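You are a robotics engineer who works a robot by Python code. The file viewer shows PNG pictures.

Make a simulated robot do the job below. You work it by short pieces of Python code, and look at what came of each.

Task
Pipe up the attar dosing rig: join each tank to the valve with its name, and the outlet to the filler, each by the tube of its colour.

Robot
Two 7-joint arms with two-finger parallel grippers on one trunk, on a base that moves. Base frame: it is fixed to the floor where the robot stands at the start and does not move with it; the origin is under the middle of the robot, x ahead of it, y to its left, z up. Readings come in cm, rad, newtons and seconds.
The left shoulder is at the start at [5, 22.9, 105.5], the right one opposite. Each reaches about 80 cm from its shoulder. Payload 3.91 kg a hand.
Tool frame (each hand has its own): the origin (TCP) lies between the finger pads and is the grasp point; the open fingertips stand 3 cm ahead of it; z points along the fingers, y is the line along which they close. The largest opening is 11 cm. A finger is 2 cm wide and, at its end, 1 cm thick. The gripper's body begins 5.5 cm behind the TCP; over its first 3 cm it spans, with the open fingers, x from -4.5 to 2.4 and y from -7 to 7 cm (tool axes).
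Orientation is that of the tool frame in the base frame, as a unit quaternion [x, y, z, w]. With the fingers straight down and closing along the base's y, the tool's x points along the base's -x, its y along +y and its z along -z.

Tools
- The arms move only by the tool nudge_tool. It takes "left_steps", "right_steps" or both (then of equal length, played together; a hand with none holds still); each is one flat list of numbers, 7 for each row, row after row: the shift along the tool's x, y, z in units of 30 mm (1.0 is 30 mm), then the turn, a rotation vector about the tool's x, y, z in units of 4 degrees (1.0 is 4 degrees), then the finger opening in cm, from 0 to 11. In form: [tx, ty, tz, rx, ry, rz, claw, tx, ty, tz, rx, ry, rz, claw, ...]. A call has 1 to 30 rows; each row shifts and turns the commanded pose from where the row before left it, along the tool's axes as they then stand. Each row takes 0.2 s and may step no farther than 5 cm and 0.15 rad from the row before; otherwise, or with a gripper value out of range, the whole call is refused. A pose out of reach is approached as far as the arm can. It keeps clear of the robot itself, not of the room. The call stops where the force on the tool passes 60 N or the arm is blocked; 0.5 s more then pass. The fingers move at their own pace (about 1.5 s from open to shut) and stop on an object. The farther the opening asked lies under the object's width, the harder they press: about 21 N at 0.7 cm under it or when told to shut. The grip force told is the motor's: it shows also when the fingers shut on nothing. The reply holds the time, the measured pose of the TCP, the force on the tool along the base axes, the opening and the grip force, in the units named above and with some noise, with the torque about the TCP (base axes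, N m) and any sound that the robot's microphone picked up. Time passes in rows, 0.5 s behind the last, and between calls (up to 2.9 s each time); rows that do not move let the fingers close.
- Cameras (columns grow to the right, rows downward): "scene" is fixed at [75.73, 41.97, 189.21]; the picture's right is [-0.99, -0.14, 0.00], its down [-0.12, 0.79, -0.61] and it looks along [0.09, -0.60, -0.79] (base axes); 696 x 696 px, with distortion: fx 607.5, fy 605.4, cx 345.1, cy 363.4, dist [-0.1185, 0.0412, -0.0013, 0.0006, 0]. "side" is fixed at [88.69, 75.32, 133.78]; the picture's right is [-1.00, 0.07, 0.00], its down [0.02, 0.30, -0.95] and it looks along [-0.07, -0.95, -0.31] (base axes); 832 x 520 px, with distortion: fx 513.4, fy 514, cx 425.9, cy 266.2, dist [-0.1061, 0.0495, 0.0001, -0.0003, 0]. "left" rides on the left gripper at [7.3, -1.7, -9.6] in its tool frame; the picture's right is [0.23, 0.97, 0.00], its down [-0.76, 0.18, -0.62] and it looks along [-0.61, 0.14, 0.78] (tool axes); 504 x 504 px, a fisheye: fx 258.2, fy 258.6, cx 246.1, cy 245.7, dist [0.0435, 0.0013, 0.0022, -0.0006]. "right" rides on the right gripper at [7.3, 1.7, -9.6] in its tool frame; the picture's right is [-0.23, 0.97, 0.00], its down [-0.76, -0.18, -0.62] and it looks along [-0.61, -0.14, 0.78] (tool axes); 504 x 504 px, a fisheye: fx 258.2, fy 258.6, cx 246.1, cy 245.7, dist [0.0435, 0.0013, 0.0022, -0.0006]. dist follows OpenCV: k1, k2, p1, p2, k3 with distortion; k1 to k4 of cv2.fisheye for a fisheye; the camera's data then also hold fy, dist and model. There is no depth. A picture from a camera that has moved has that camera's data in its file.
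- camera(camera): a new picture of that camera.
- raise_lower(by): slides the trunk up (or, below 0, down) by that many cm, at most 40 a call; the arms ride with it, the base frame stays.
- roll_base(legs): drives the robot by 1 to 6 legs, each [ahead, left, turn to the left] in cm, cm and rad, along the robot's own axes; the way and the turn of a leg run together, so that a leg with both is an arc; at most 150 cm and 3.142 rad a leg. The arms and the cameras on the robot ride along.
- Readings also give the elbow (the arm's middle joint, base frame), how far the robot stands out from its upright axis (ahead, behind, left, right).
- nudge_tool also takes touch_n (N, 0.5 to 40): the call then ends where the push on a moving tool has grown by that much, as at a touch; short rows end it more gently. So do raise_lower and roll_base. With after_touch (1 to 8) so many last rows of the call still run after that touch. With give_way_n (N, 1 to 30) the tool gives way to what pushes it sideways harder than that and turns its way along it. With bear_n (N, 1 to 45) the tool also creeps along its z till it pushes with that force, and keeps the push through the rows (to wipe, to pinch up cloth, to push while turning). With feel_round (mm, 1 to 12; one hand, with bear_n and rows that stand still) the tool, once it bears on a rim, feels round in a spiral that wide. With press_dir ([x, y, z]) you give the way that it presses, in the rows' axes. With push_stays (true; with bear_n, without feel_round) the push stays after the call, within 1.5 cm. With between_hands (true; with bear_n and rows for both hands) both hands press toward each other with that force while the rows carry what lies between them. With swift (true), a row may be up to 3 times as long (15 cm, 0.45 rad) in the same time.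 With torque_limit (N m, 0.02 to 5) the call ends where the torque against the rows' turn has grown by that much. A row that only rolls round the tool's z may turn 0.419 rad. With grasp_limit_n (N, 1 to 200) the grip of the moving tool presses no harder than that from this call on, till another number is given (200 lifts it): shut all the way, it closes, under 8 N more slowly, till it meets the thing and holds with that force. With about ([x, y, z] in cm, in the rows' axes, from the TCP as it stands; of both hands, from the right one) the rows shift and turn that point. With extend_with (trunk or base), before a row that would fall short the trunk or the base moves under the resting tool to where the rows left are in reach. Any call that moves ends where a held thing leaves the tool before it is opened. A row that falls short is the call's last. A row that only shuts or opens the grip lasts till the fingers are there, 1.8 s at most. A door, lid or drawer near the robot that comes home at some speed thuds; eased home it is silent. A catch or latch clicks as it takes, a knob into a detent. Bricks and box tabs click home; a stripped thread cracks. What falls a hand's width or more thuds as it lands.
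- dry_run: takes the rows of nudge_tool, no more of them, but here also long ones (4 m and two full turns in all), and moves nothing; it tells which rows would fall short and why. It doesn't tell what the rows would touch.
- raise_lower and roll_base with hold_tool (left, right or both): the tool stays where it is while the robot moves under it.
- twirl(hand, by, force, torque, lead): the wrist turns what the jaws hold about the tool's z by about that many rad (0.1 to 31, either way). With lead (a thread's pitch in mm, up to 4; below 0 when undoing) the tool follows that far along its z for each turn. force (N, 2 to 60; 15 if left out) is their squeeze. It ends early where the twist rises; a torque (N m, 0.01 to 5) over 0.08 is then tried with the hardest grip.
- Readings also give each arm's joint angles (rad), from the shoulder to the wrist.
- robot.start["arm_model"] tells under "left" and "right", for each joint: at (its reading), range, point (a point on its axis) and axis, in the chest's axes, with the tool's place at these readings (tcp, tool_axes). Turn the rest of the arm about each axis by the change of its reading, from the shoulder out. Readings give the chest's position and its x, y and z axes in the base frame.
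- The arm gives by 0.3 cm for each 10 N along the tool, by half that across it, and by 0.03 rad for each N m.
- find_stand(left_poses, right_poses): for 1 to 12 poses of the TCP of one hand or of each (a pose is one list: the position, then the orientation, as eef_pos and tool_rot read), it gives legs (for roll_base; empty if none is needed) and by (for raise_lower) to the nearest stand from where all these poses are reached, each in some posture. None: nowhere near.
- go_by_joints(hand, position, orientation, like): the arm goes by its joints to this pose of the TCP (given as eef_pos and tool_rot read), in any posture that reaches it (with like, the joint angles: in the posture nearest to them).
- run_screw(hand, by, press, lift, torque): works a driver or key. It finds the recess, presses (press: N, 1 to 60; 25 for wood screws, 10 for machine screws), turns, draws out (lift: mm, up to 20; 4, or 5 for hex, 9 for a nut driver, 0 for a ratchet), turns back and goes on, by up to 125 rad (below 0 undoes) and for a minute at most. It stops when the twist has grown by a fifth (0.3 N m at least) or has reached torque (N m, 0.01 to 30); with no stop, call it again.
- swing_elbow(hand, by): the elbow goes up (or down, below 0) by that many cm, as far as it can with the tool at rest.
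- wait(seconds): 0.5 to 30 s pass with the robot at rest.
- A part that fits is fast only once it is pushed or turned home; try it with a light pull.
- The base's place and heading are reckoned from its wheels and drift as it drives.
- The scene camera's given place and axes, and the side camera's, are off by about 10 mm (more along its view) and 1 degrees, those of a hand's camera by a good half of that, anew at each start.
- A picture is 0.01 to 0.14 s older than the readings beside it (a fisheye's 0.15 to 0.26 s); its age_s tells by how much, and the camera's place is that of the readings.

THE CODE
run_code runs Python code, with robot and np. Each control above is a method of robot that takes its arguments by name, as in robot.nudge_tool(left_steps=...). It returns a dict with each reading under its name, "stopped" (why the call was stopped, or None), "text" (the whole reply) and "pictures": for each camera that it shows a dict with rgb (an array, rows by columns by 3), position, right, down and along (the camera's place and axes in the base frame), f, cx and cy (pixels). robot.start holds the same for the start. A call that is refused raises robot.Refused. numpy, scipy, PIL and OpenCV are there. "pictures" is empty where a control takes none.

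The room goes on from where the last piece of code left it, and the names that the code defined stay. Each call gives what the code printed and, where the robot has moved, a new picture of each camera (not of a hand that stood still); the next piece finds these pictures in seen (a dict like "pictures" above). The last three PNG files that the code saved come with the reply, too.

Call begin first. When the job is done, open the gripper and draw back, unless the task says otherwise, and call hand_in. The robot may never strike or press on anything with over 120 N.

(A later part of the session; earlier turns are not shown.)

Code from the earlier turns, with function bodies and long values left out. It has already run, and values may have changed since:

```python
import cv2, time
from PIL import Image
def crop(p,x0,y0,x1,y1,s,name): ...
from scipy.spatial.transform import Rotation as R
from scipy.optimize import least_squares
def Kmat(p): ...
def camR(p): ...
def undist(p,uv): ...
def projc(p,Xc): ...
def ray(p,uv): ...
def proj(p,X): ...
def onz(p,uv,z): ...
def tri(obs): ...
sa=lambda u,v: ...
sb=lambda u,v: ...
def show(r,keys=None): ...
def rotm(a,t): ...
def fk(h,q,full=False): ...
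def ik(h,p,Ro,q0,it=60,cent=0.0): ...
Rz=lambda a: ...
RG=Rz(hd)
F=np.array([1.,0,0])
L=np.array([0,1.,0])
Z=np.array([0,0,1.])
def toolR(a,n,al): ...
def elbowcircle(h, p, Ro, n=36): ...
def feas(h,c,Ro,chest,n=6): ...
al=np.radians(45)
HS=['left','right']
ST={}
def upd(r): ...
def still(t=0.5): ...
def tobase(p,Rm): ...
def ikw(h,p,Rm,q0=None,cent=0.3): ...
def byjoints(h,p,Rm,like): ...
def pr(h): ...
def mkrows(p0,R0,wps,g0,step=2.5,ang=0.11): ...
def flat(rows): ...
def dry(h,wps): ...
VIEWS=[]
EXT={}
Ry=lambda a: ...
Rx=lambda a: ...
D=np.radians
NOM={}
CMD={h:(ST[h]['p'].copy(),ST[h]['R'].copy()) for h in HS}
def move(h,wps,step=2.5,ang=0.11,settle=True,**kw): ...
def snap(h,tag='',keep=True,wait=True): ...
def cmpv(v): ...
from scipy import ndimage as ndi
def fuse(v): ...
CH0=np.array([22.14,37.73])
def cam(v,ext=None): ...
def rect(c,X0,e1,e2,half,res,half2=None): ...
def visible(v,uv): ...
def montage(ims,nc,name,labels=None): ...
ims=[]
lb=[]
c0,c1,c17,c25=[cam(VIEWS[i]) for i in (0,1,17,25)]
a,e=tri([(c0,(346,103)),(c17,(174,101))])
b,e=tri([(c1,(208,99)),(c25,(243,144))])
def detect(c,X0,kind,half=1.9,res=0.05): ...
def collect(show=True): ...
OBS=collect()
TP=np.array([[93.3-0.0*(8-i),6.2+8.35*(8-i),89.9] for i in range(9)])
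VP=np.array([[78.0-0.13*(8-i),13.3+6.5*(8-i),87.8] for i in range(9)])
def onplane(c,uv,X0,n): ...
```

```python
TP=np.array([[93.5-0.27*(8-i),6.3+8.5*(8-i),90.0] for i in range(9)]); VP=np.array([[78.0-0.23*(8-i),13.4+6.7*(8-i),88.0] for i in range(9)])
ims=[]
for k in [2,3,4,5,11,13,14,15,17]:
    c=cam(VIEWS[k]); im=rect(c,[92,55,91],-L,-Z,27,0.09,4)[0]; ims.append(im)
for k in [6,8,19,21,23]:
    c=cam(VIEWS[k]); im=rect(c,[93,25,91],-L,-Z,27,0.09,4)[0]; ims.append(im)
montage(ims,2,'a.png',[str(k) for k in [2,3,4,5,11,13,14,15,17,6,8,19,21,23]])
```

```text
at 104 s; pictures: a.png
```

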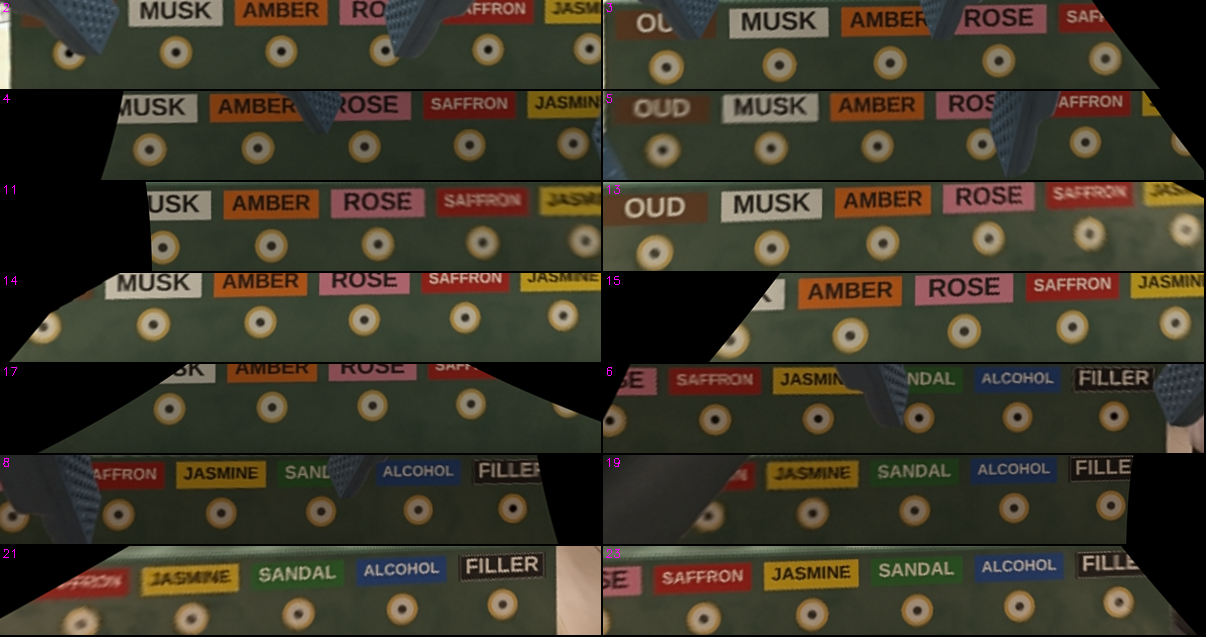

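```python
def back(k,x,y,ctr,col,row):
    x-=col*603; y-=row*91
    return (cam(VIEWS[k]),proj(cam(VIEWS[k]),np.array(ctr)+(-27+x*0.09)*(-L)+(-4+y*0.09)*(-Z))[0])
cl=[92,55,91];cr=[93,25,91]
a,e=tri([back(2,176,51,cl,0,0),back(3,779,64,cl,1,0),back(4,149,149,cl,0,1),back(13,771,248,cl,1,2),back(14,153,324,cl,0,3)]); print(a,np.array(e))
b,e=tri([back(6,1017,417,cr,1,4),back(8,418,509,cr,0,5),back(19,1014,508,cr,1,5),back(21,402,608,cr,0,6),back(23,1019,606,cr,1,6)]); print(b,np.array(e))
TP=np.array([a+(b-a)*(i-1)/6 for i in range(9)]); print(TP)
a=onz(c17,[(174,101)],88.5)[0]; b=onz(c25,[(243,144)],88)[0]
VP=np.array([a+(b-a)*i/8 for i in range(9)]); print(VP)
def detect(c,X0,kind,half=2.3,res=0.06):
    im,X,uv=rect(c,X0,-L,-Z if kind=='T' else -F,half,res)
    g=im.astype(float).mean(2)
    yy,xx=np.mgrid[:g.shape[0],:g.shape[1]]; c_=(g.shape[0]-1)/2
    if kind=='T':
        m=im[...,0].astype(float); lo=np.percentile(m,25); th=lo+(np.percentile(m,90)-lo)*0.45
        lab,n=ndi.label(ndi.binary_fill_holes(m>th))
        best=None
        for j in range(1,n+1):
            mm=lab==j; ar=mm.sum()*res*res; cy,cx=ndi.center_of_mass(mm)
            if 3.5<ar<8 and not(mm[0].any() or mm[-1].any() or mm[:,0].any() or mm[:,-1].any()): best=(cx,cy,ar)
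        if best is None: return None,im
        cx,cy,ar=best; r0,r1,r2=0.15,0.55,0.8
    else:
        dog=ndi.gaussian_filter(g,0.4/res)-ndi.gaussian_filter(g,0.15/res)
        ring=ndi.minimum_filter(g,size=int(0.5/res))
        dog[np.hypot(xx-c_,yy-c_)*res>0.9]=0
        cy,cx=np.unravel_index(dog.argmax(),dog.shape)
        if dog.max()<5: return None,im
        r0,r1,r2=0.2,0.55,0.7
    for it in range(3):
        rr=np.hypot(xx-cx,yy-cy)*res; rg=g[(rr>r1)&(rr<r2)]; bg=np.median(rg); lo=g[rr<r0].mean()
        w=np.clip((bg-g)/(bg-lo+1e-6)-0.25,0,0.6)*(rr<r1)
        if w.sum()==0 or bg-lo<8: return None,im
        cx=(w*xx).sum()/w.sum(); cy=(w*yy).sum()/w.sum()
    if rg.std()>0.3*(bg-lo): return None,im
    p=[ndi.map_coordinates(uv[...,j],[[cy],[cx]],order=1)[0] for j in range(2)]
    im=im.copy(); cv2.drawMarker(im,(int(round(cx)),int(round(cy))),(255,0,0),cv2.MARKER_CROSS,7,1)
    return np.array(p,float),im
OBS=collect(); print(len(OBS))
```

```text
[90.298 66.144 91.241] [5.672 8.599 6.847 5.601 9.715]
[92.189 15.084 90.662] [2.658 2.547 2.413 5.951 2.089]
[[89.983 74.654 91.337]
 [90.298 66.144 91.241]
 [90.614 57.634 91.144]
 [90.929 49.124 91.048]
 [91.244 40.614 90.952]
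 [91.559 32.104 90.855]
 [91.874 23.594 90.759]
 [92.189 15.084 90.662]
 [92.505  6.574 90.566]]
[[75.973 67.958 88.5  ]
 [76.217 61.144 88.438]
 [76.46  54.331 88.375]
 [76.704 47.518 88.312]
 [76.947 40.705 88.25 ]
 [77.191 33.892 88.188]
 [77.435 27.078 88.125]
 [77.678 20.265 88.062]
 [77.922 13.452 88.   ]]
115
at 104 s; pictures: a.png, b.png
```

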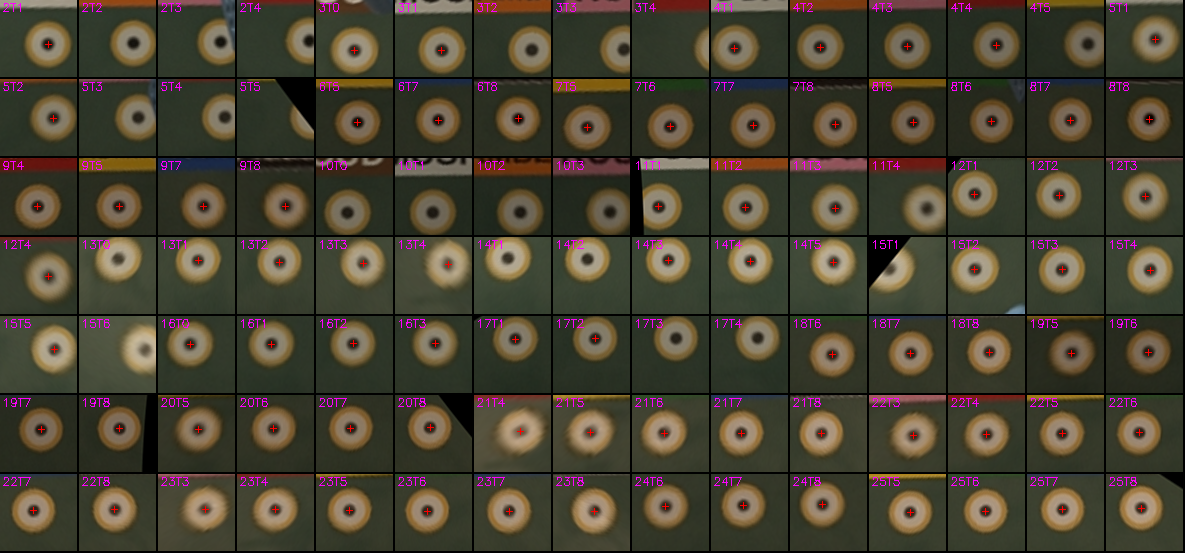

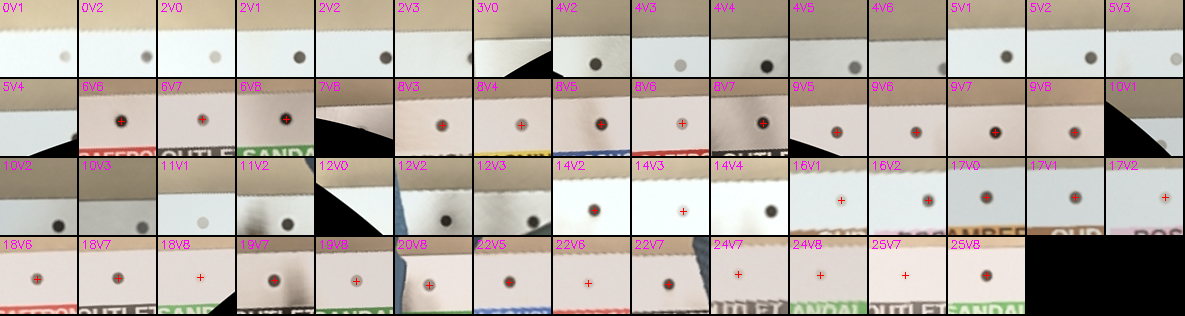

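```python
def ba(OBS,structured=False,verbose=True,intr=False):
    global TP,VP
    nv=len(VIEWS); PP=np.r_[TP,VP]
    byv={}
    for k,i,p in OBS: byv.setdefault(k,[]).append((i,p))
    def pts(x):
        if structured:
            yaw,ft,lt,zt,dt,fv,lv,zv,dv=x[:9]; Q=Rz(yaw)
            return np.r_[np.array([[ft,lt-dt*(i-4),zt] for i in range(9)])@Q.T,np.array([[fv,lv-dv*(i-4),zv] for i in range(9)])@Q.T]
        return x[:54].reshape(18,3)
    if structured:
        d=TP[0]-TP[8]; yaw=np.arctan2(-d[0],d[1]); Q=Rz(yaw)
        xp=np.r_[yaw,TP.mean(0)@Q,np.linalg.norm(d)/8,VP.mean(0)@Q,np.linalg.norm(VP[0]-VP[8])/8]
    else: xp=PP.ravel()
    npn=len(xp)
    def exts(x):
        E={}
        for j,h in enumerate(HS):
            e=x[npn+6*j:npn+6*j+6]; it=dict(EXT[h]['intr'])
            E[h]=dict(t=NOM[h]['t']+e[:3],R=R.from_rotvec(e[3:]/100).as_matrix()@NOM[h]['R'],intr=it)
        return E
    def res(x,split=False):
        X=pts(x); E=exts(x); out=[]; dv=x[npn+12:].reshape(nv,6)
        for k,ob in byv.items():
            v=VIEWS[k]; v2=dict(h=v['h'],P=v['P']+dv[k,:3],RR=R.from_rotvec(dv[k,3:]/100).as_matrix()@v['RR'],rgb=None)
            out.append(((proj(cam(v2,E),X[[i for i,p in ob]])-np.array([p for i,p in ob]))/0.3).ravel())
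        pri=[x[npn:npn+12]/0.8,(dv/np.array([.05,.05,.05,.12,.12,.12])).ravel()]
        if not structured: pri.append((x[:54]-xp)/5)
        if split: return np.concatenate(out)*0.3,dv
        return np.concatenate(out+pri)
    x0=np.r_[xp,np.zeros(12+6*nv)]
    s=least_squares(res,x0,loss='soft_l1',f_scale=2.0,max_nfev=40)
    X=pts(s.x); E=exts(s.x); rr,dv=res(s.x,True)
    TP,VP=X[:9].copy(),X[9:].copy()
    for h in HS: EXT[h]=E[h]
    if verbose:
        print('rms px',np.sqrt((rr**2).mean()),'max',np.abs(rr).max(),'dv std',dv.std(0))
        print('ext',s.x[npn:npn+12].reshape(2,6))
        if structured: print(s.x[:9])
    return s
s=ba(OBS); OBS=collect(False); print(len(OBS)); s=ba(OBS); OBS=collect(); print(len(OBS)); s=ba(OBS); print(TP); print(VP)
s=ba(OBS,True); print(TP); print(VP)
```

```text
rms px 0.07663573726315163 max 0.26620607219081194 dv std [0.023 0.033 0.034 0.028 0.028 0.035]
ext [[-0.987  0.201  1.33  -0.938  0.375 -0.402]
 [-0.22   0.598 -0.26   1.013 -0.06   0.535]]
164
rms px 0.0795138520182069 max 0.3375630034964274 dv std [0.024 0.039 0.038 0.034 0.03  0.038]
ext [[-0.991  0.238  1.293 -0.775  0.435 -0.405]
 [-0.227  0.597 -0.245  0.991 -0.055  0.606]]
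165
rms px 0.08014801567095213 max 0.35698542464302824 dv std [0.025 0.039 0.038 0.035 0.028 0.038]
ext [[-0.991  0.235  1.292 -0.787  0.439 -0.401]
 [-0.227  0.598 -0.245  0.992 -0.054  0.609]]
[[90.092 74.014 91.047]
 [90.319 65.618 91.035]
 [90.534 57.216 91.033]
 [90.758 48.814 91.03 ]
 [90.977 40.418 91.037]
 [91.191 32.014 91.039]
 [91.4   23.608 91.042]
 [91.602 15.207 91.054]
 [91.794  6.821 91.072]]
[[75.519 66.435 89.071]
 [75.684 59.836 89.09 ]
 [75.849 53.24  89.111]
 [76.016 46.66  89.119]
 [76.202 40.066 89.089]
 [76.389 33.459 89.061]
 [76.546 26.831 89.086]
 [76.701 20.236 89.117]
 [76.864 13.634 89.112]]
rms px 0.0924586910953275 max 0.47755267125052114 dv std [0.026 0.042 0.04  0.037 0.027 0.041]
ext [[-0.982  0.236  1.28  -0.788  0.416 -0.379]
 [-0.212  0.602 -0.241  1.016 -0.109  0.589]]
[ 0.026 91.977 38.049 91.046  8.404 77.203 38.056 89.092  6.603]
[[90.094 74.016 91.046]
 [90.311 65.615 91.046]
 [90.529 57.214 91.046]
 [90.746 48.813 91.046]
 [90.963 40.412 91.046]
 [91.18  32.011 91.046]
 [91.397 23.61  91.046]
 [91.614 15.209 91.046]
 [91.831  6.808 91.046]]
[[75.512 66.442 89.092]
 [75.682 59.841 89.092]
 [75.853 53.24  89.092]
 [76.024 46.639 89.092]
 [76.194 40.038 89.092]
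 [76.365 33.437 89.092]
 [76.535 26.836 89.092]
 [76.706 20.235 89.092]
 [76.877 13.635 89.092]]
at 104 s; pictures: a.png, b.png
```

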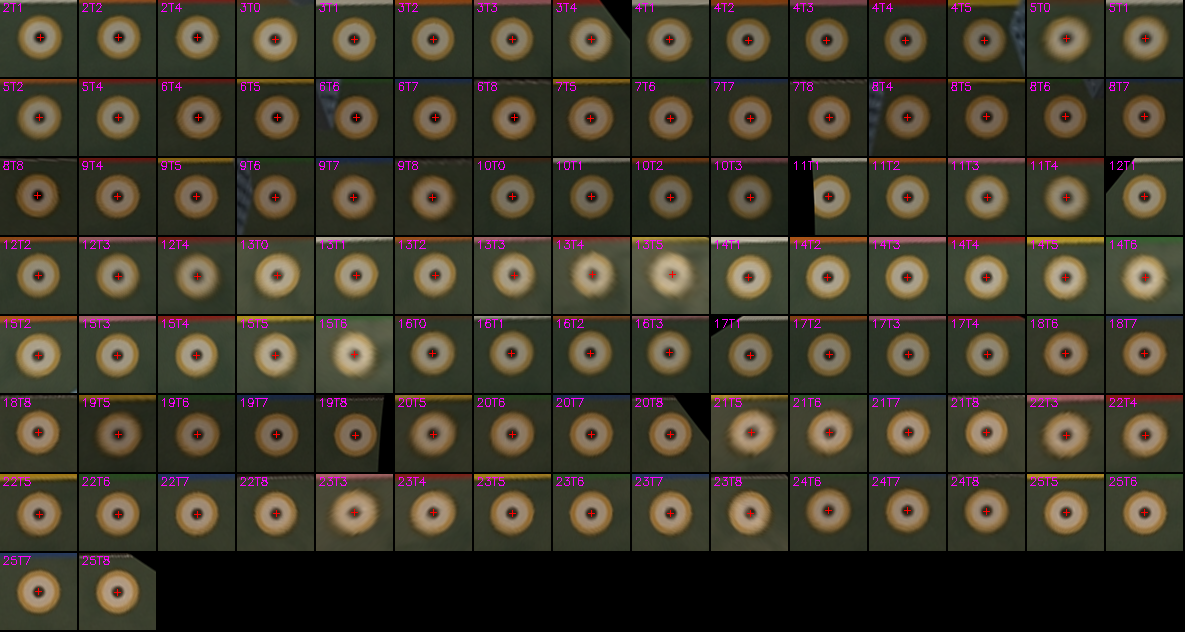

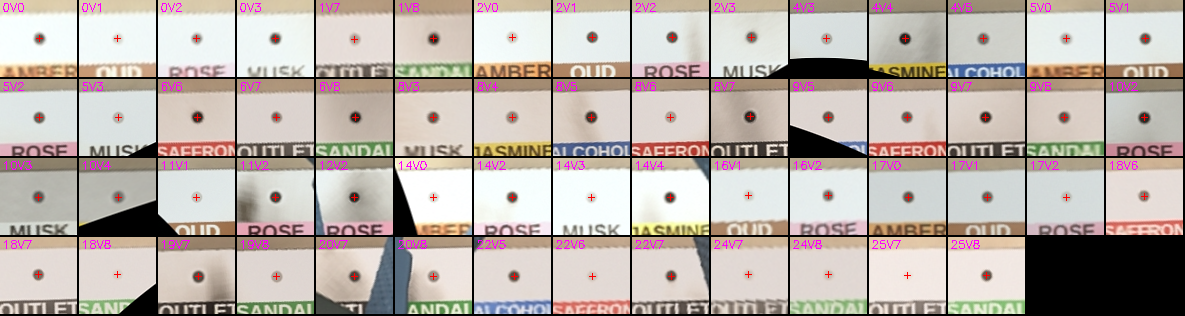

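```python
Q=Rz(s.x[0]); RG=RG@Q; TP=TP@Q; VP=VP@Q
CH0=(np.r_[CH0,0]@Q)[:2]
for v in VIEWS:
    for k in ['p','pc','P','chest']:
        if k in v: v[k]=v[k]@Q
    for k in ['R','Rc','RR','cR']:
        if k in v: v[k]=Q.T@v[k]
for h in HS: CMD[h]=(CMD[h][0]@Q,Q.T@CMD[h][1])
still(); print(TP[[0,8]],VP[[0,8]],ST['chest'],CH0)
_snap=snap
def snap(h,tag='',keep=True,wait=True): return fuse(_snap(h,tag,keep,wait))
RpL=toolR(L,Z,al); RpR=toolR(-L,Z,al)
print(dry('left',[([68,62,94],RpL,3.0)]))
print(dry('right',[([68,16,94],RpR,3.0)]))
```

```text
[[91.977 71.664 91.046]
 [91.977  4.433 91.046]] [[77.203 64.469 89.092]
 [77.203 11.644 89.092]] [ 23.128  37.223 123.52 ] [23.107 37.145]
every row is in reach
every row is in reach
at 104 s; pictures: scene, side
```

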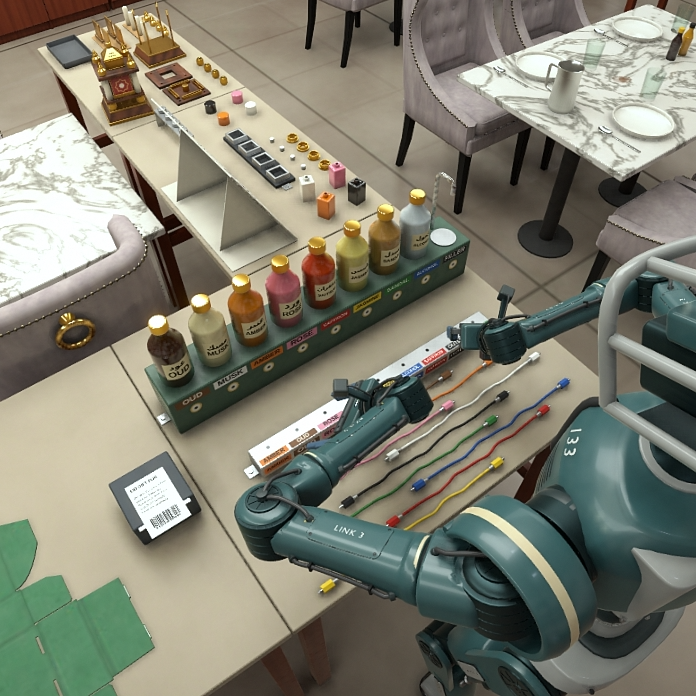

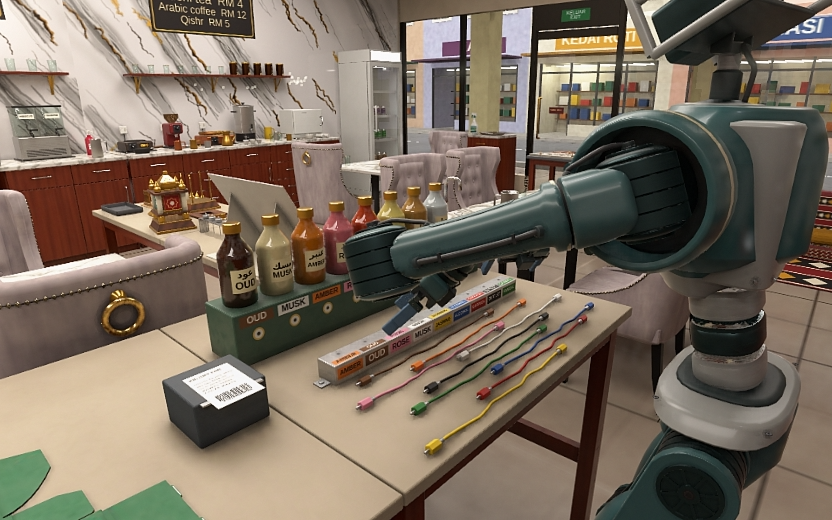

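```python
move('right',[([66,12,94],RpR,3.0)]); vr=snap('right','pick'); pr('right')
move('left',[([68,62,94],RpL,3.0)]); vl=snap('left','pick'); pr('left')
ZT=85.07
a=rect(cam(vl),[66,64,ZT+0.75],-L,-F,12,0.02,9)[0]; Image.fromarray(a).save('a.png')
a=rect(cam(vr),[63,9,ZT+0.75],-L,-F,12,0.02,9)[0]; Image.fromarray(a).save('b.png')
```

```text
right p [66.1  11.99 94.08] z [-0.   -0.71 -0.7 ] x [-0.   -0.7   0.71] w 2.98 ff 0.1 F [-0.1 -0.  -0.2] q [ 1.34  0.53 -1.79  1.7   1.03 -2.01 -0.38] el [ 54.  -0. 117.]
left p [68.   61.79 94.08] z [ 0.    0.71 -0.71] x [0.   0.71 0.71] w 3.0 ff 0.1 F [-0.4  0.1  0.1] q [ 1.33  0.56 -1.76  1.67  1.02 -2.01 -0.42] el [ 55.  74. 117.]
at 111 s; pictures: scene, right, left, side, a.png, b.png
```

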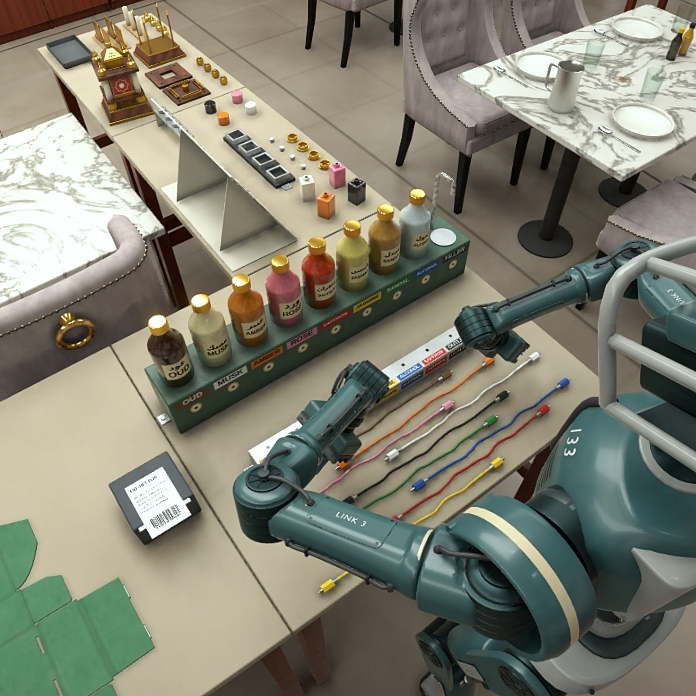

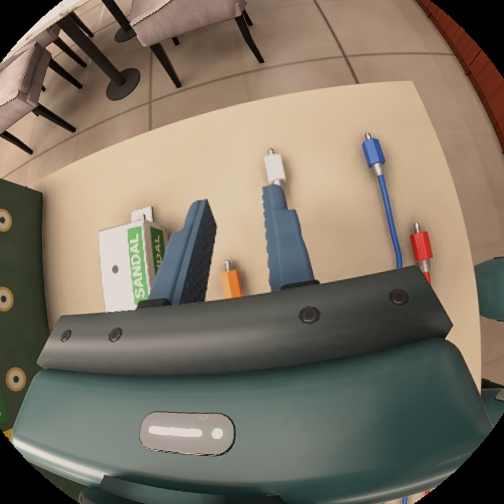

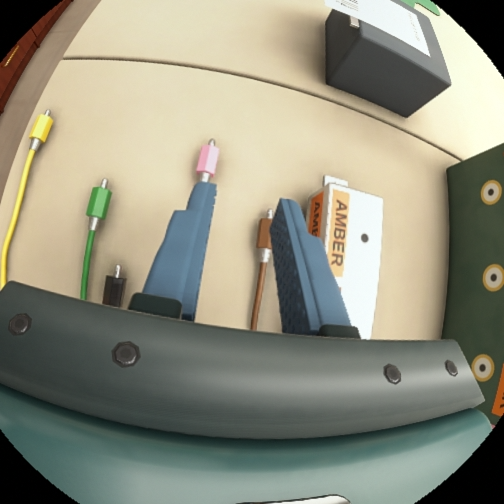

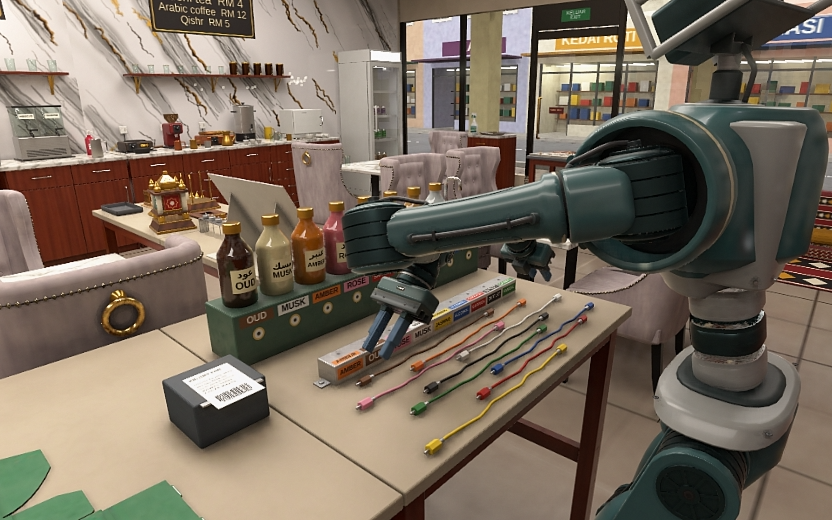

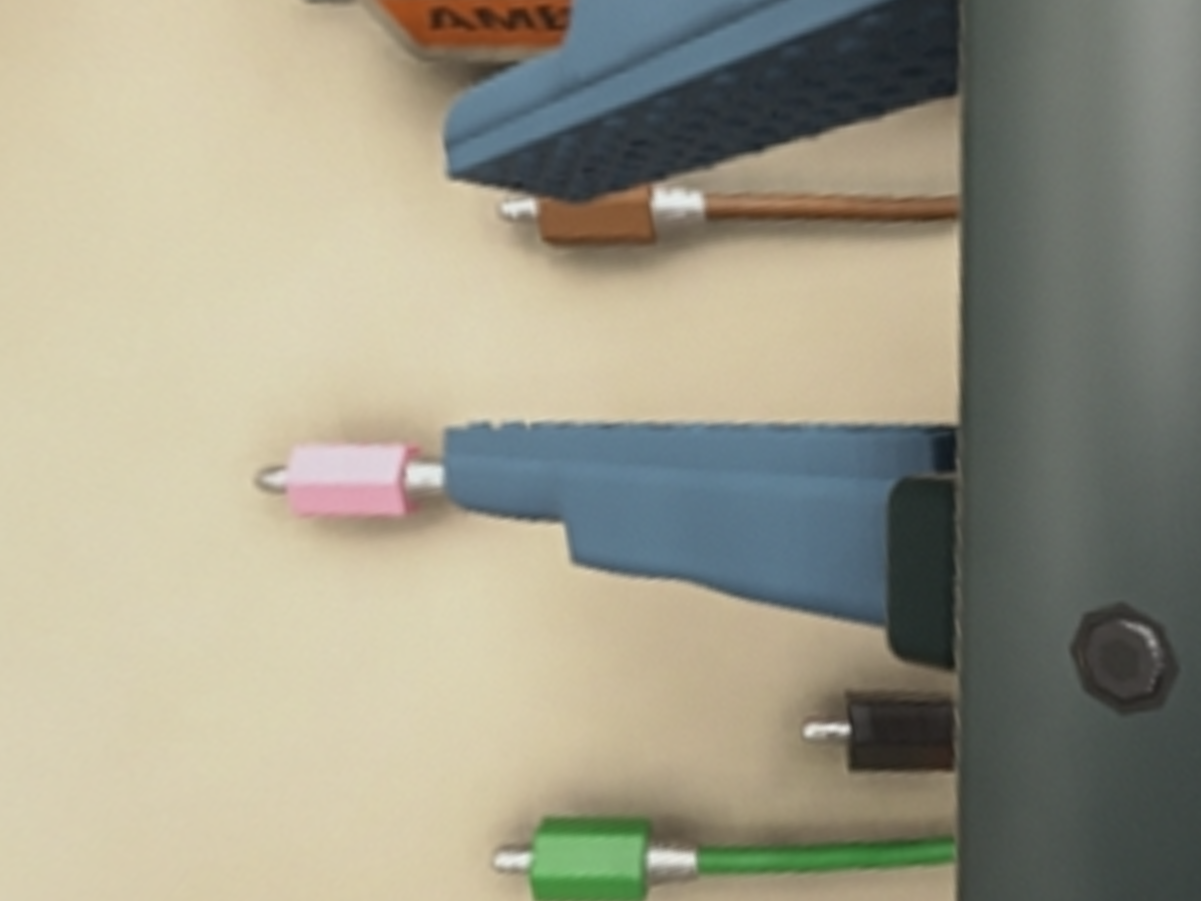

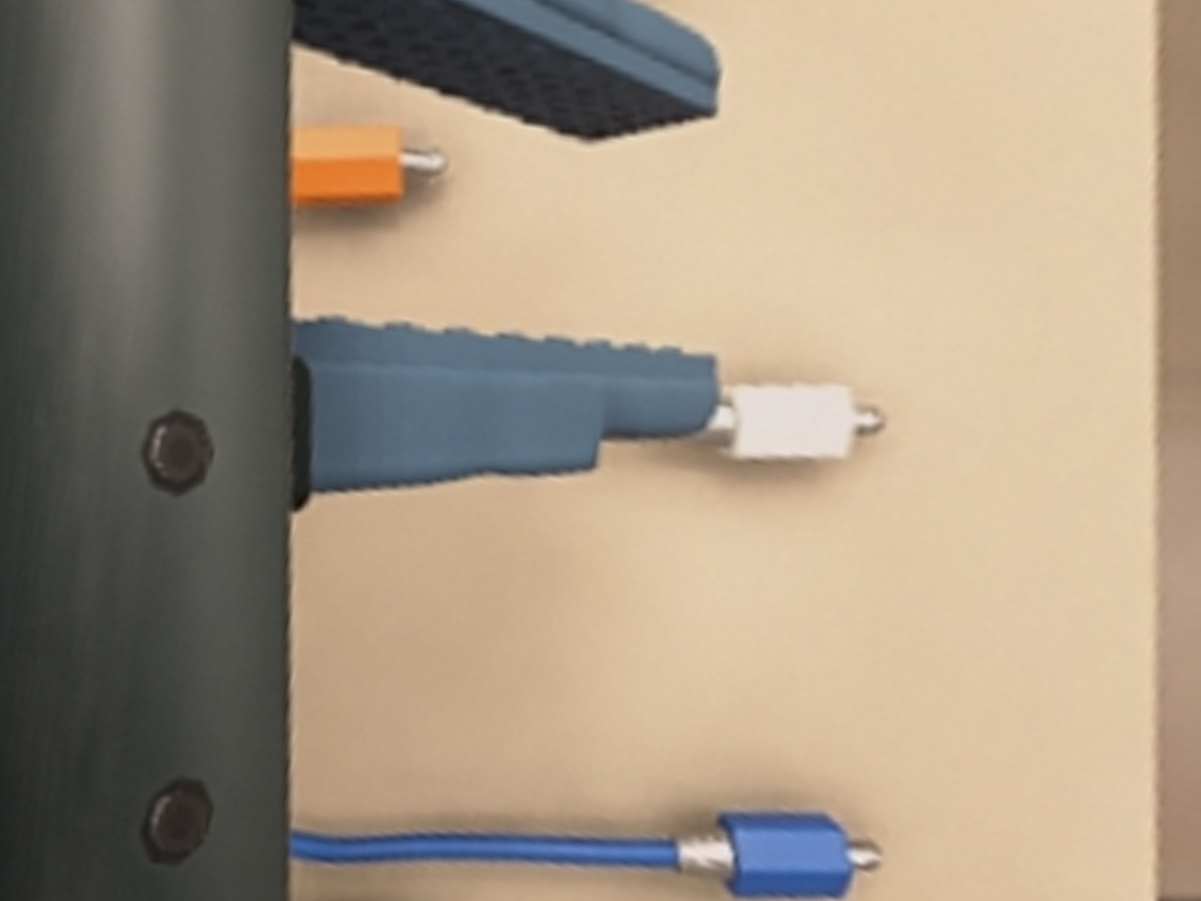

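```python
def overlay(v,lines,name=None,box=None,s=4):
    c=cam(v); x0,y0,x1,y1=box or (150,130,350,330)
    im=cv2.resize(v['rgb'][y0:y1,x0:x1],None,fx=s,fy=s,interpolation=cv2.INTER_CUBIC)
    for X,col in lines:
        X=np.array(X,float); 
        if len(X)>1: X=np.concatenate([np.linspace(X[i],X[i+1],5) for i in range(len(X)-1)])
        uv=(proj(c,X)-[x0,y0]+0.5)*s-0.5
        if len(uv)==1: cv2.drawMarker(im,tuple(int(round(t)) for t in uv[0]),col,cv2.MARKER_CROSS,13,1)
        else: cv2.polylines(im,[np.round(uv*16).astype(np.int32)],False,col,1,cv2.LINE_AA,4)
    if name: Image.fromarray(im).save(name)
    return im
def fingers(v):
    out=[]
    for sg in (1,-1):
        y=sg*v['w']/2
        out.append((np.array([[1,y,-3],[1,y,3],[-1,y,3],[-1,y,-3]])@v['RR'].T+v['P'],(255,255,0)))
    return out
ims=[overlay(vl,fingers(vl)),overlay(vr,fingers(vr)),overlay(VIEWS[17],fingers(VIEWS[17]),box=(280,170,480,370)),overlay(VIEWS[25],fingers(VIEWS[25]),box=(40,160,240,360))]
montage([cv2.resize(i,(600,600)) for i in ims],2,'a.png')
# plug heights
ims=[]
for v in [vl,VIEWS[17],VIEWS[0],VIEWS[16]]:
    ims.append(rect(cam(v),[69,65,ZT+0.7],-L,-F,6,0.02,5)[0])
montage(ims,2,'b.png')
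```

```text
at 111 s; pictures: a.png, b.png
```

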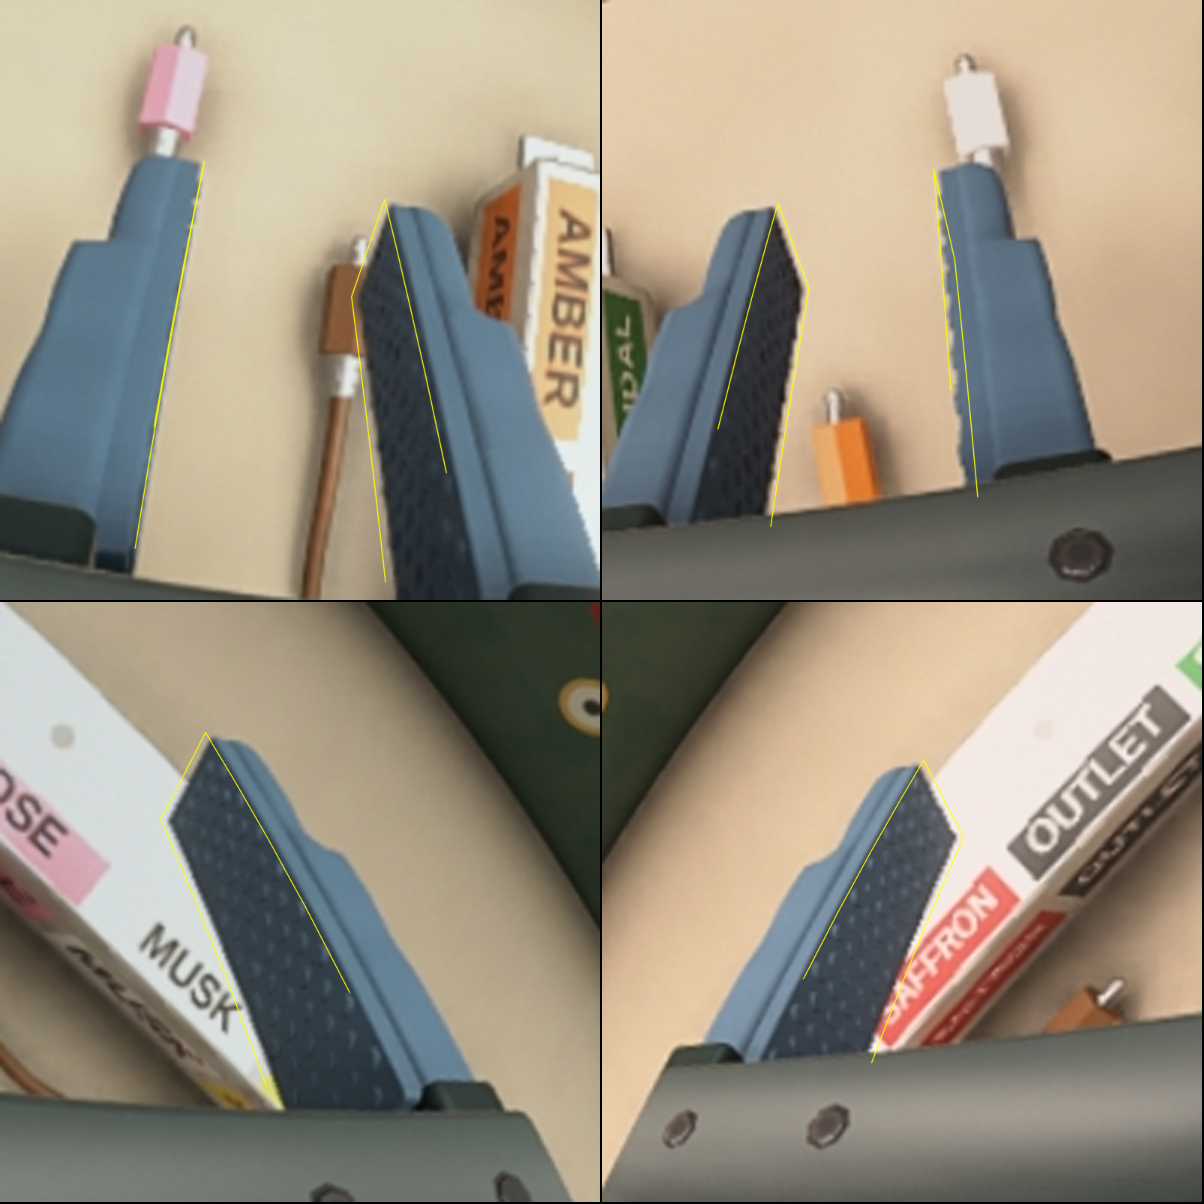

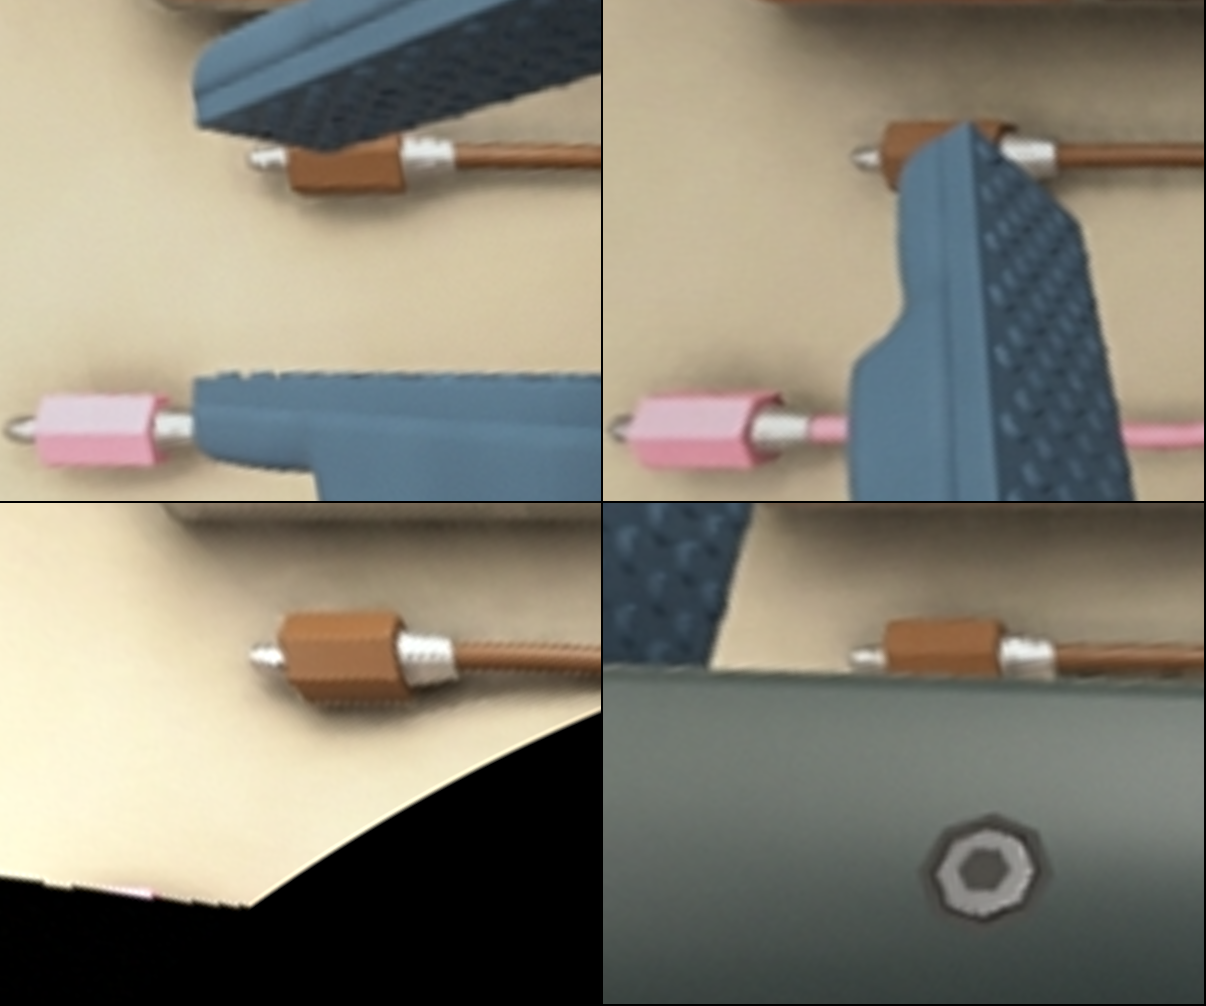

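```python
def grid(im,x0,y0,res,sx=1,sy=1,stepc=1.0):
    im=im.copy(); H,Wd=im.shape[:2]
    xs=x0+sx*np.arange(Wd)*res; ys=y0+sy*np.arange(H)*res
    for t in np.arange(np.ceil(xs.min()/stepc),xs.max()/stepc)*stepc:
        u=int(round((t-x0)/sx/res)); cv2.line(im,(u,0),(u,8),(255,0,0),1); cv2.putText(im,f'{t:g}',(u-8,20),0,0.38,(200,0,0),1)
        for t2 in np.arange(np.ceil(ys.min()/stepc),ys.max()/stepc)*stepc: cv2.circle(im,(u,int(round((t2-y0)/sy/res))),1,(255,0,0),-1)
    for t in np.arange(np.ceil(ys.min()/stepc),ys.max()/stepc)*stepc:
        u=int(round((t-y0)/sy/res)); cv2.line(im,(0,u),(8,u),(255,0,0),1); cv2.putText(im,f'{t:g}',(10,u+4),0,0.38,(200,0,0),1)
    return im
def top(v,f,l,z,hl,hf,res=0.02,stepc=1.0):
    return grid(rect(cam(v),[f,l,z],-L,-F,hl,res,hf)[0],l+hl,f+hf,res,-1,-1,stepc)
v=vl; im=rect(cam(v),v['P']+v['RR']@[1,0,0],v['RR'][:,1],-v['RR'][:,2],4.5,0.015,4)[0]
a=grid(im,-4.5,4,0.015,1,-1)
b=top(VIEWS[17],75,63,89.09,4.5,4,0.015)
montage([a,b],2,'a.png')
```

```text
at 111 s; pictures: a.png
```

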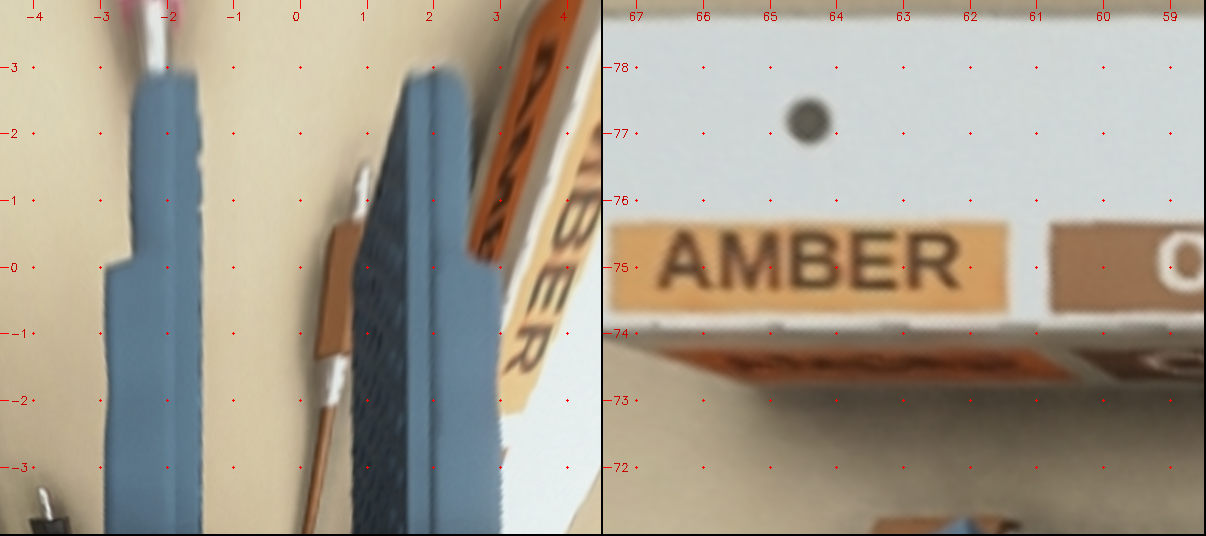

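```python
Rdn=toolR(-F,Z,D(90))  # fingers down, camera toward robot
print(Rdn)
Rlook=Ry(D(12))@Rdn
print(dry('left',[([72,58,100],toolR(L,Z,D(70)),11),([72,58,101],Rdn,11)]))
move('left',[([72,58,100],toolR(L,Z,D(70)),11),([72,58,101],Rdn,11)]); ol=snap('left','over'); pr('left')
move('right',[([72,17,100],toolR(-L,Z,D(70)),11),([72,17,101],Rdn,11)]); orr=snap('right','over'); pr('right')
Image.fromarray(top(ol,60,57,ZT+0.7,15.5,13,0.025,1)).save('a.png')
Image.fromarray(top(orr,60,17.5,ZT+0.7,15.5,13,0.025,1)).save('b.png')
```

```text
[[-1.  0. -0.]
 [ 0.  1. -0.]
 [ 0. -0. -1.]]
every row is in reach
left p [ 71.92  57.99 101.11] z [-0.  0. -1.] x [-1.  0.  0.] w 11.01 ff 0.0 F [-0.1 -0.2 -0.4] q [ 1.37  0.8  -1.41  1.69  1.44 -1.61  0.9 ] el [ 52.  80. 119.]
right p [ 72.09  16.96 101.13] z [ 0. -0. -1.] x [-1. -0. -0.] w 10.96 ff 0.0 F [ 0.1 -0.2 -0.1] q [ 1.41  0.71 -1.45  1.64  1.45 -1.6   0.89] el [ 52.  -5. 120.]
at 121 s; pictures: scene, right, left, side, a.png, b.png
```

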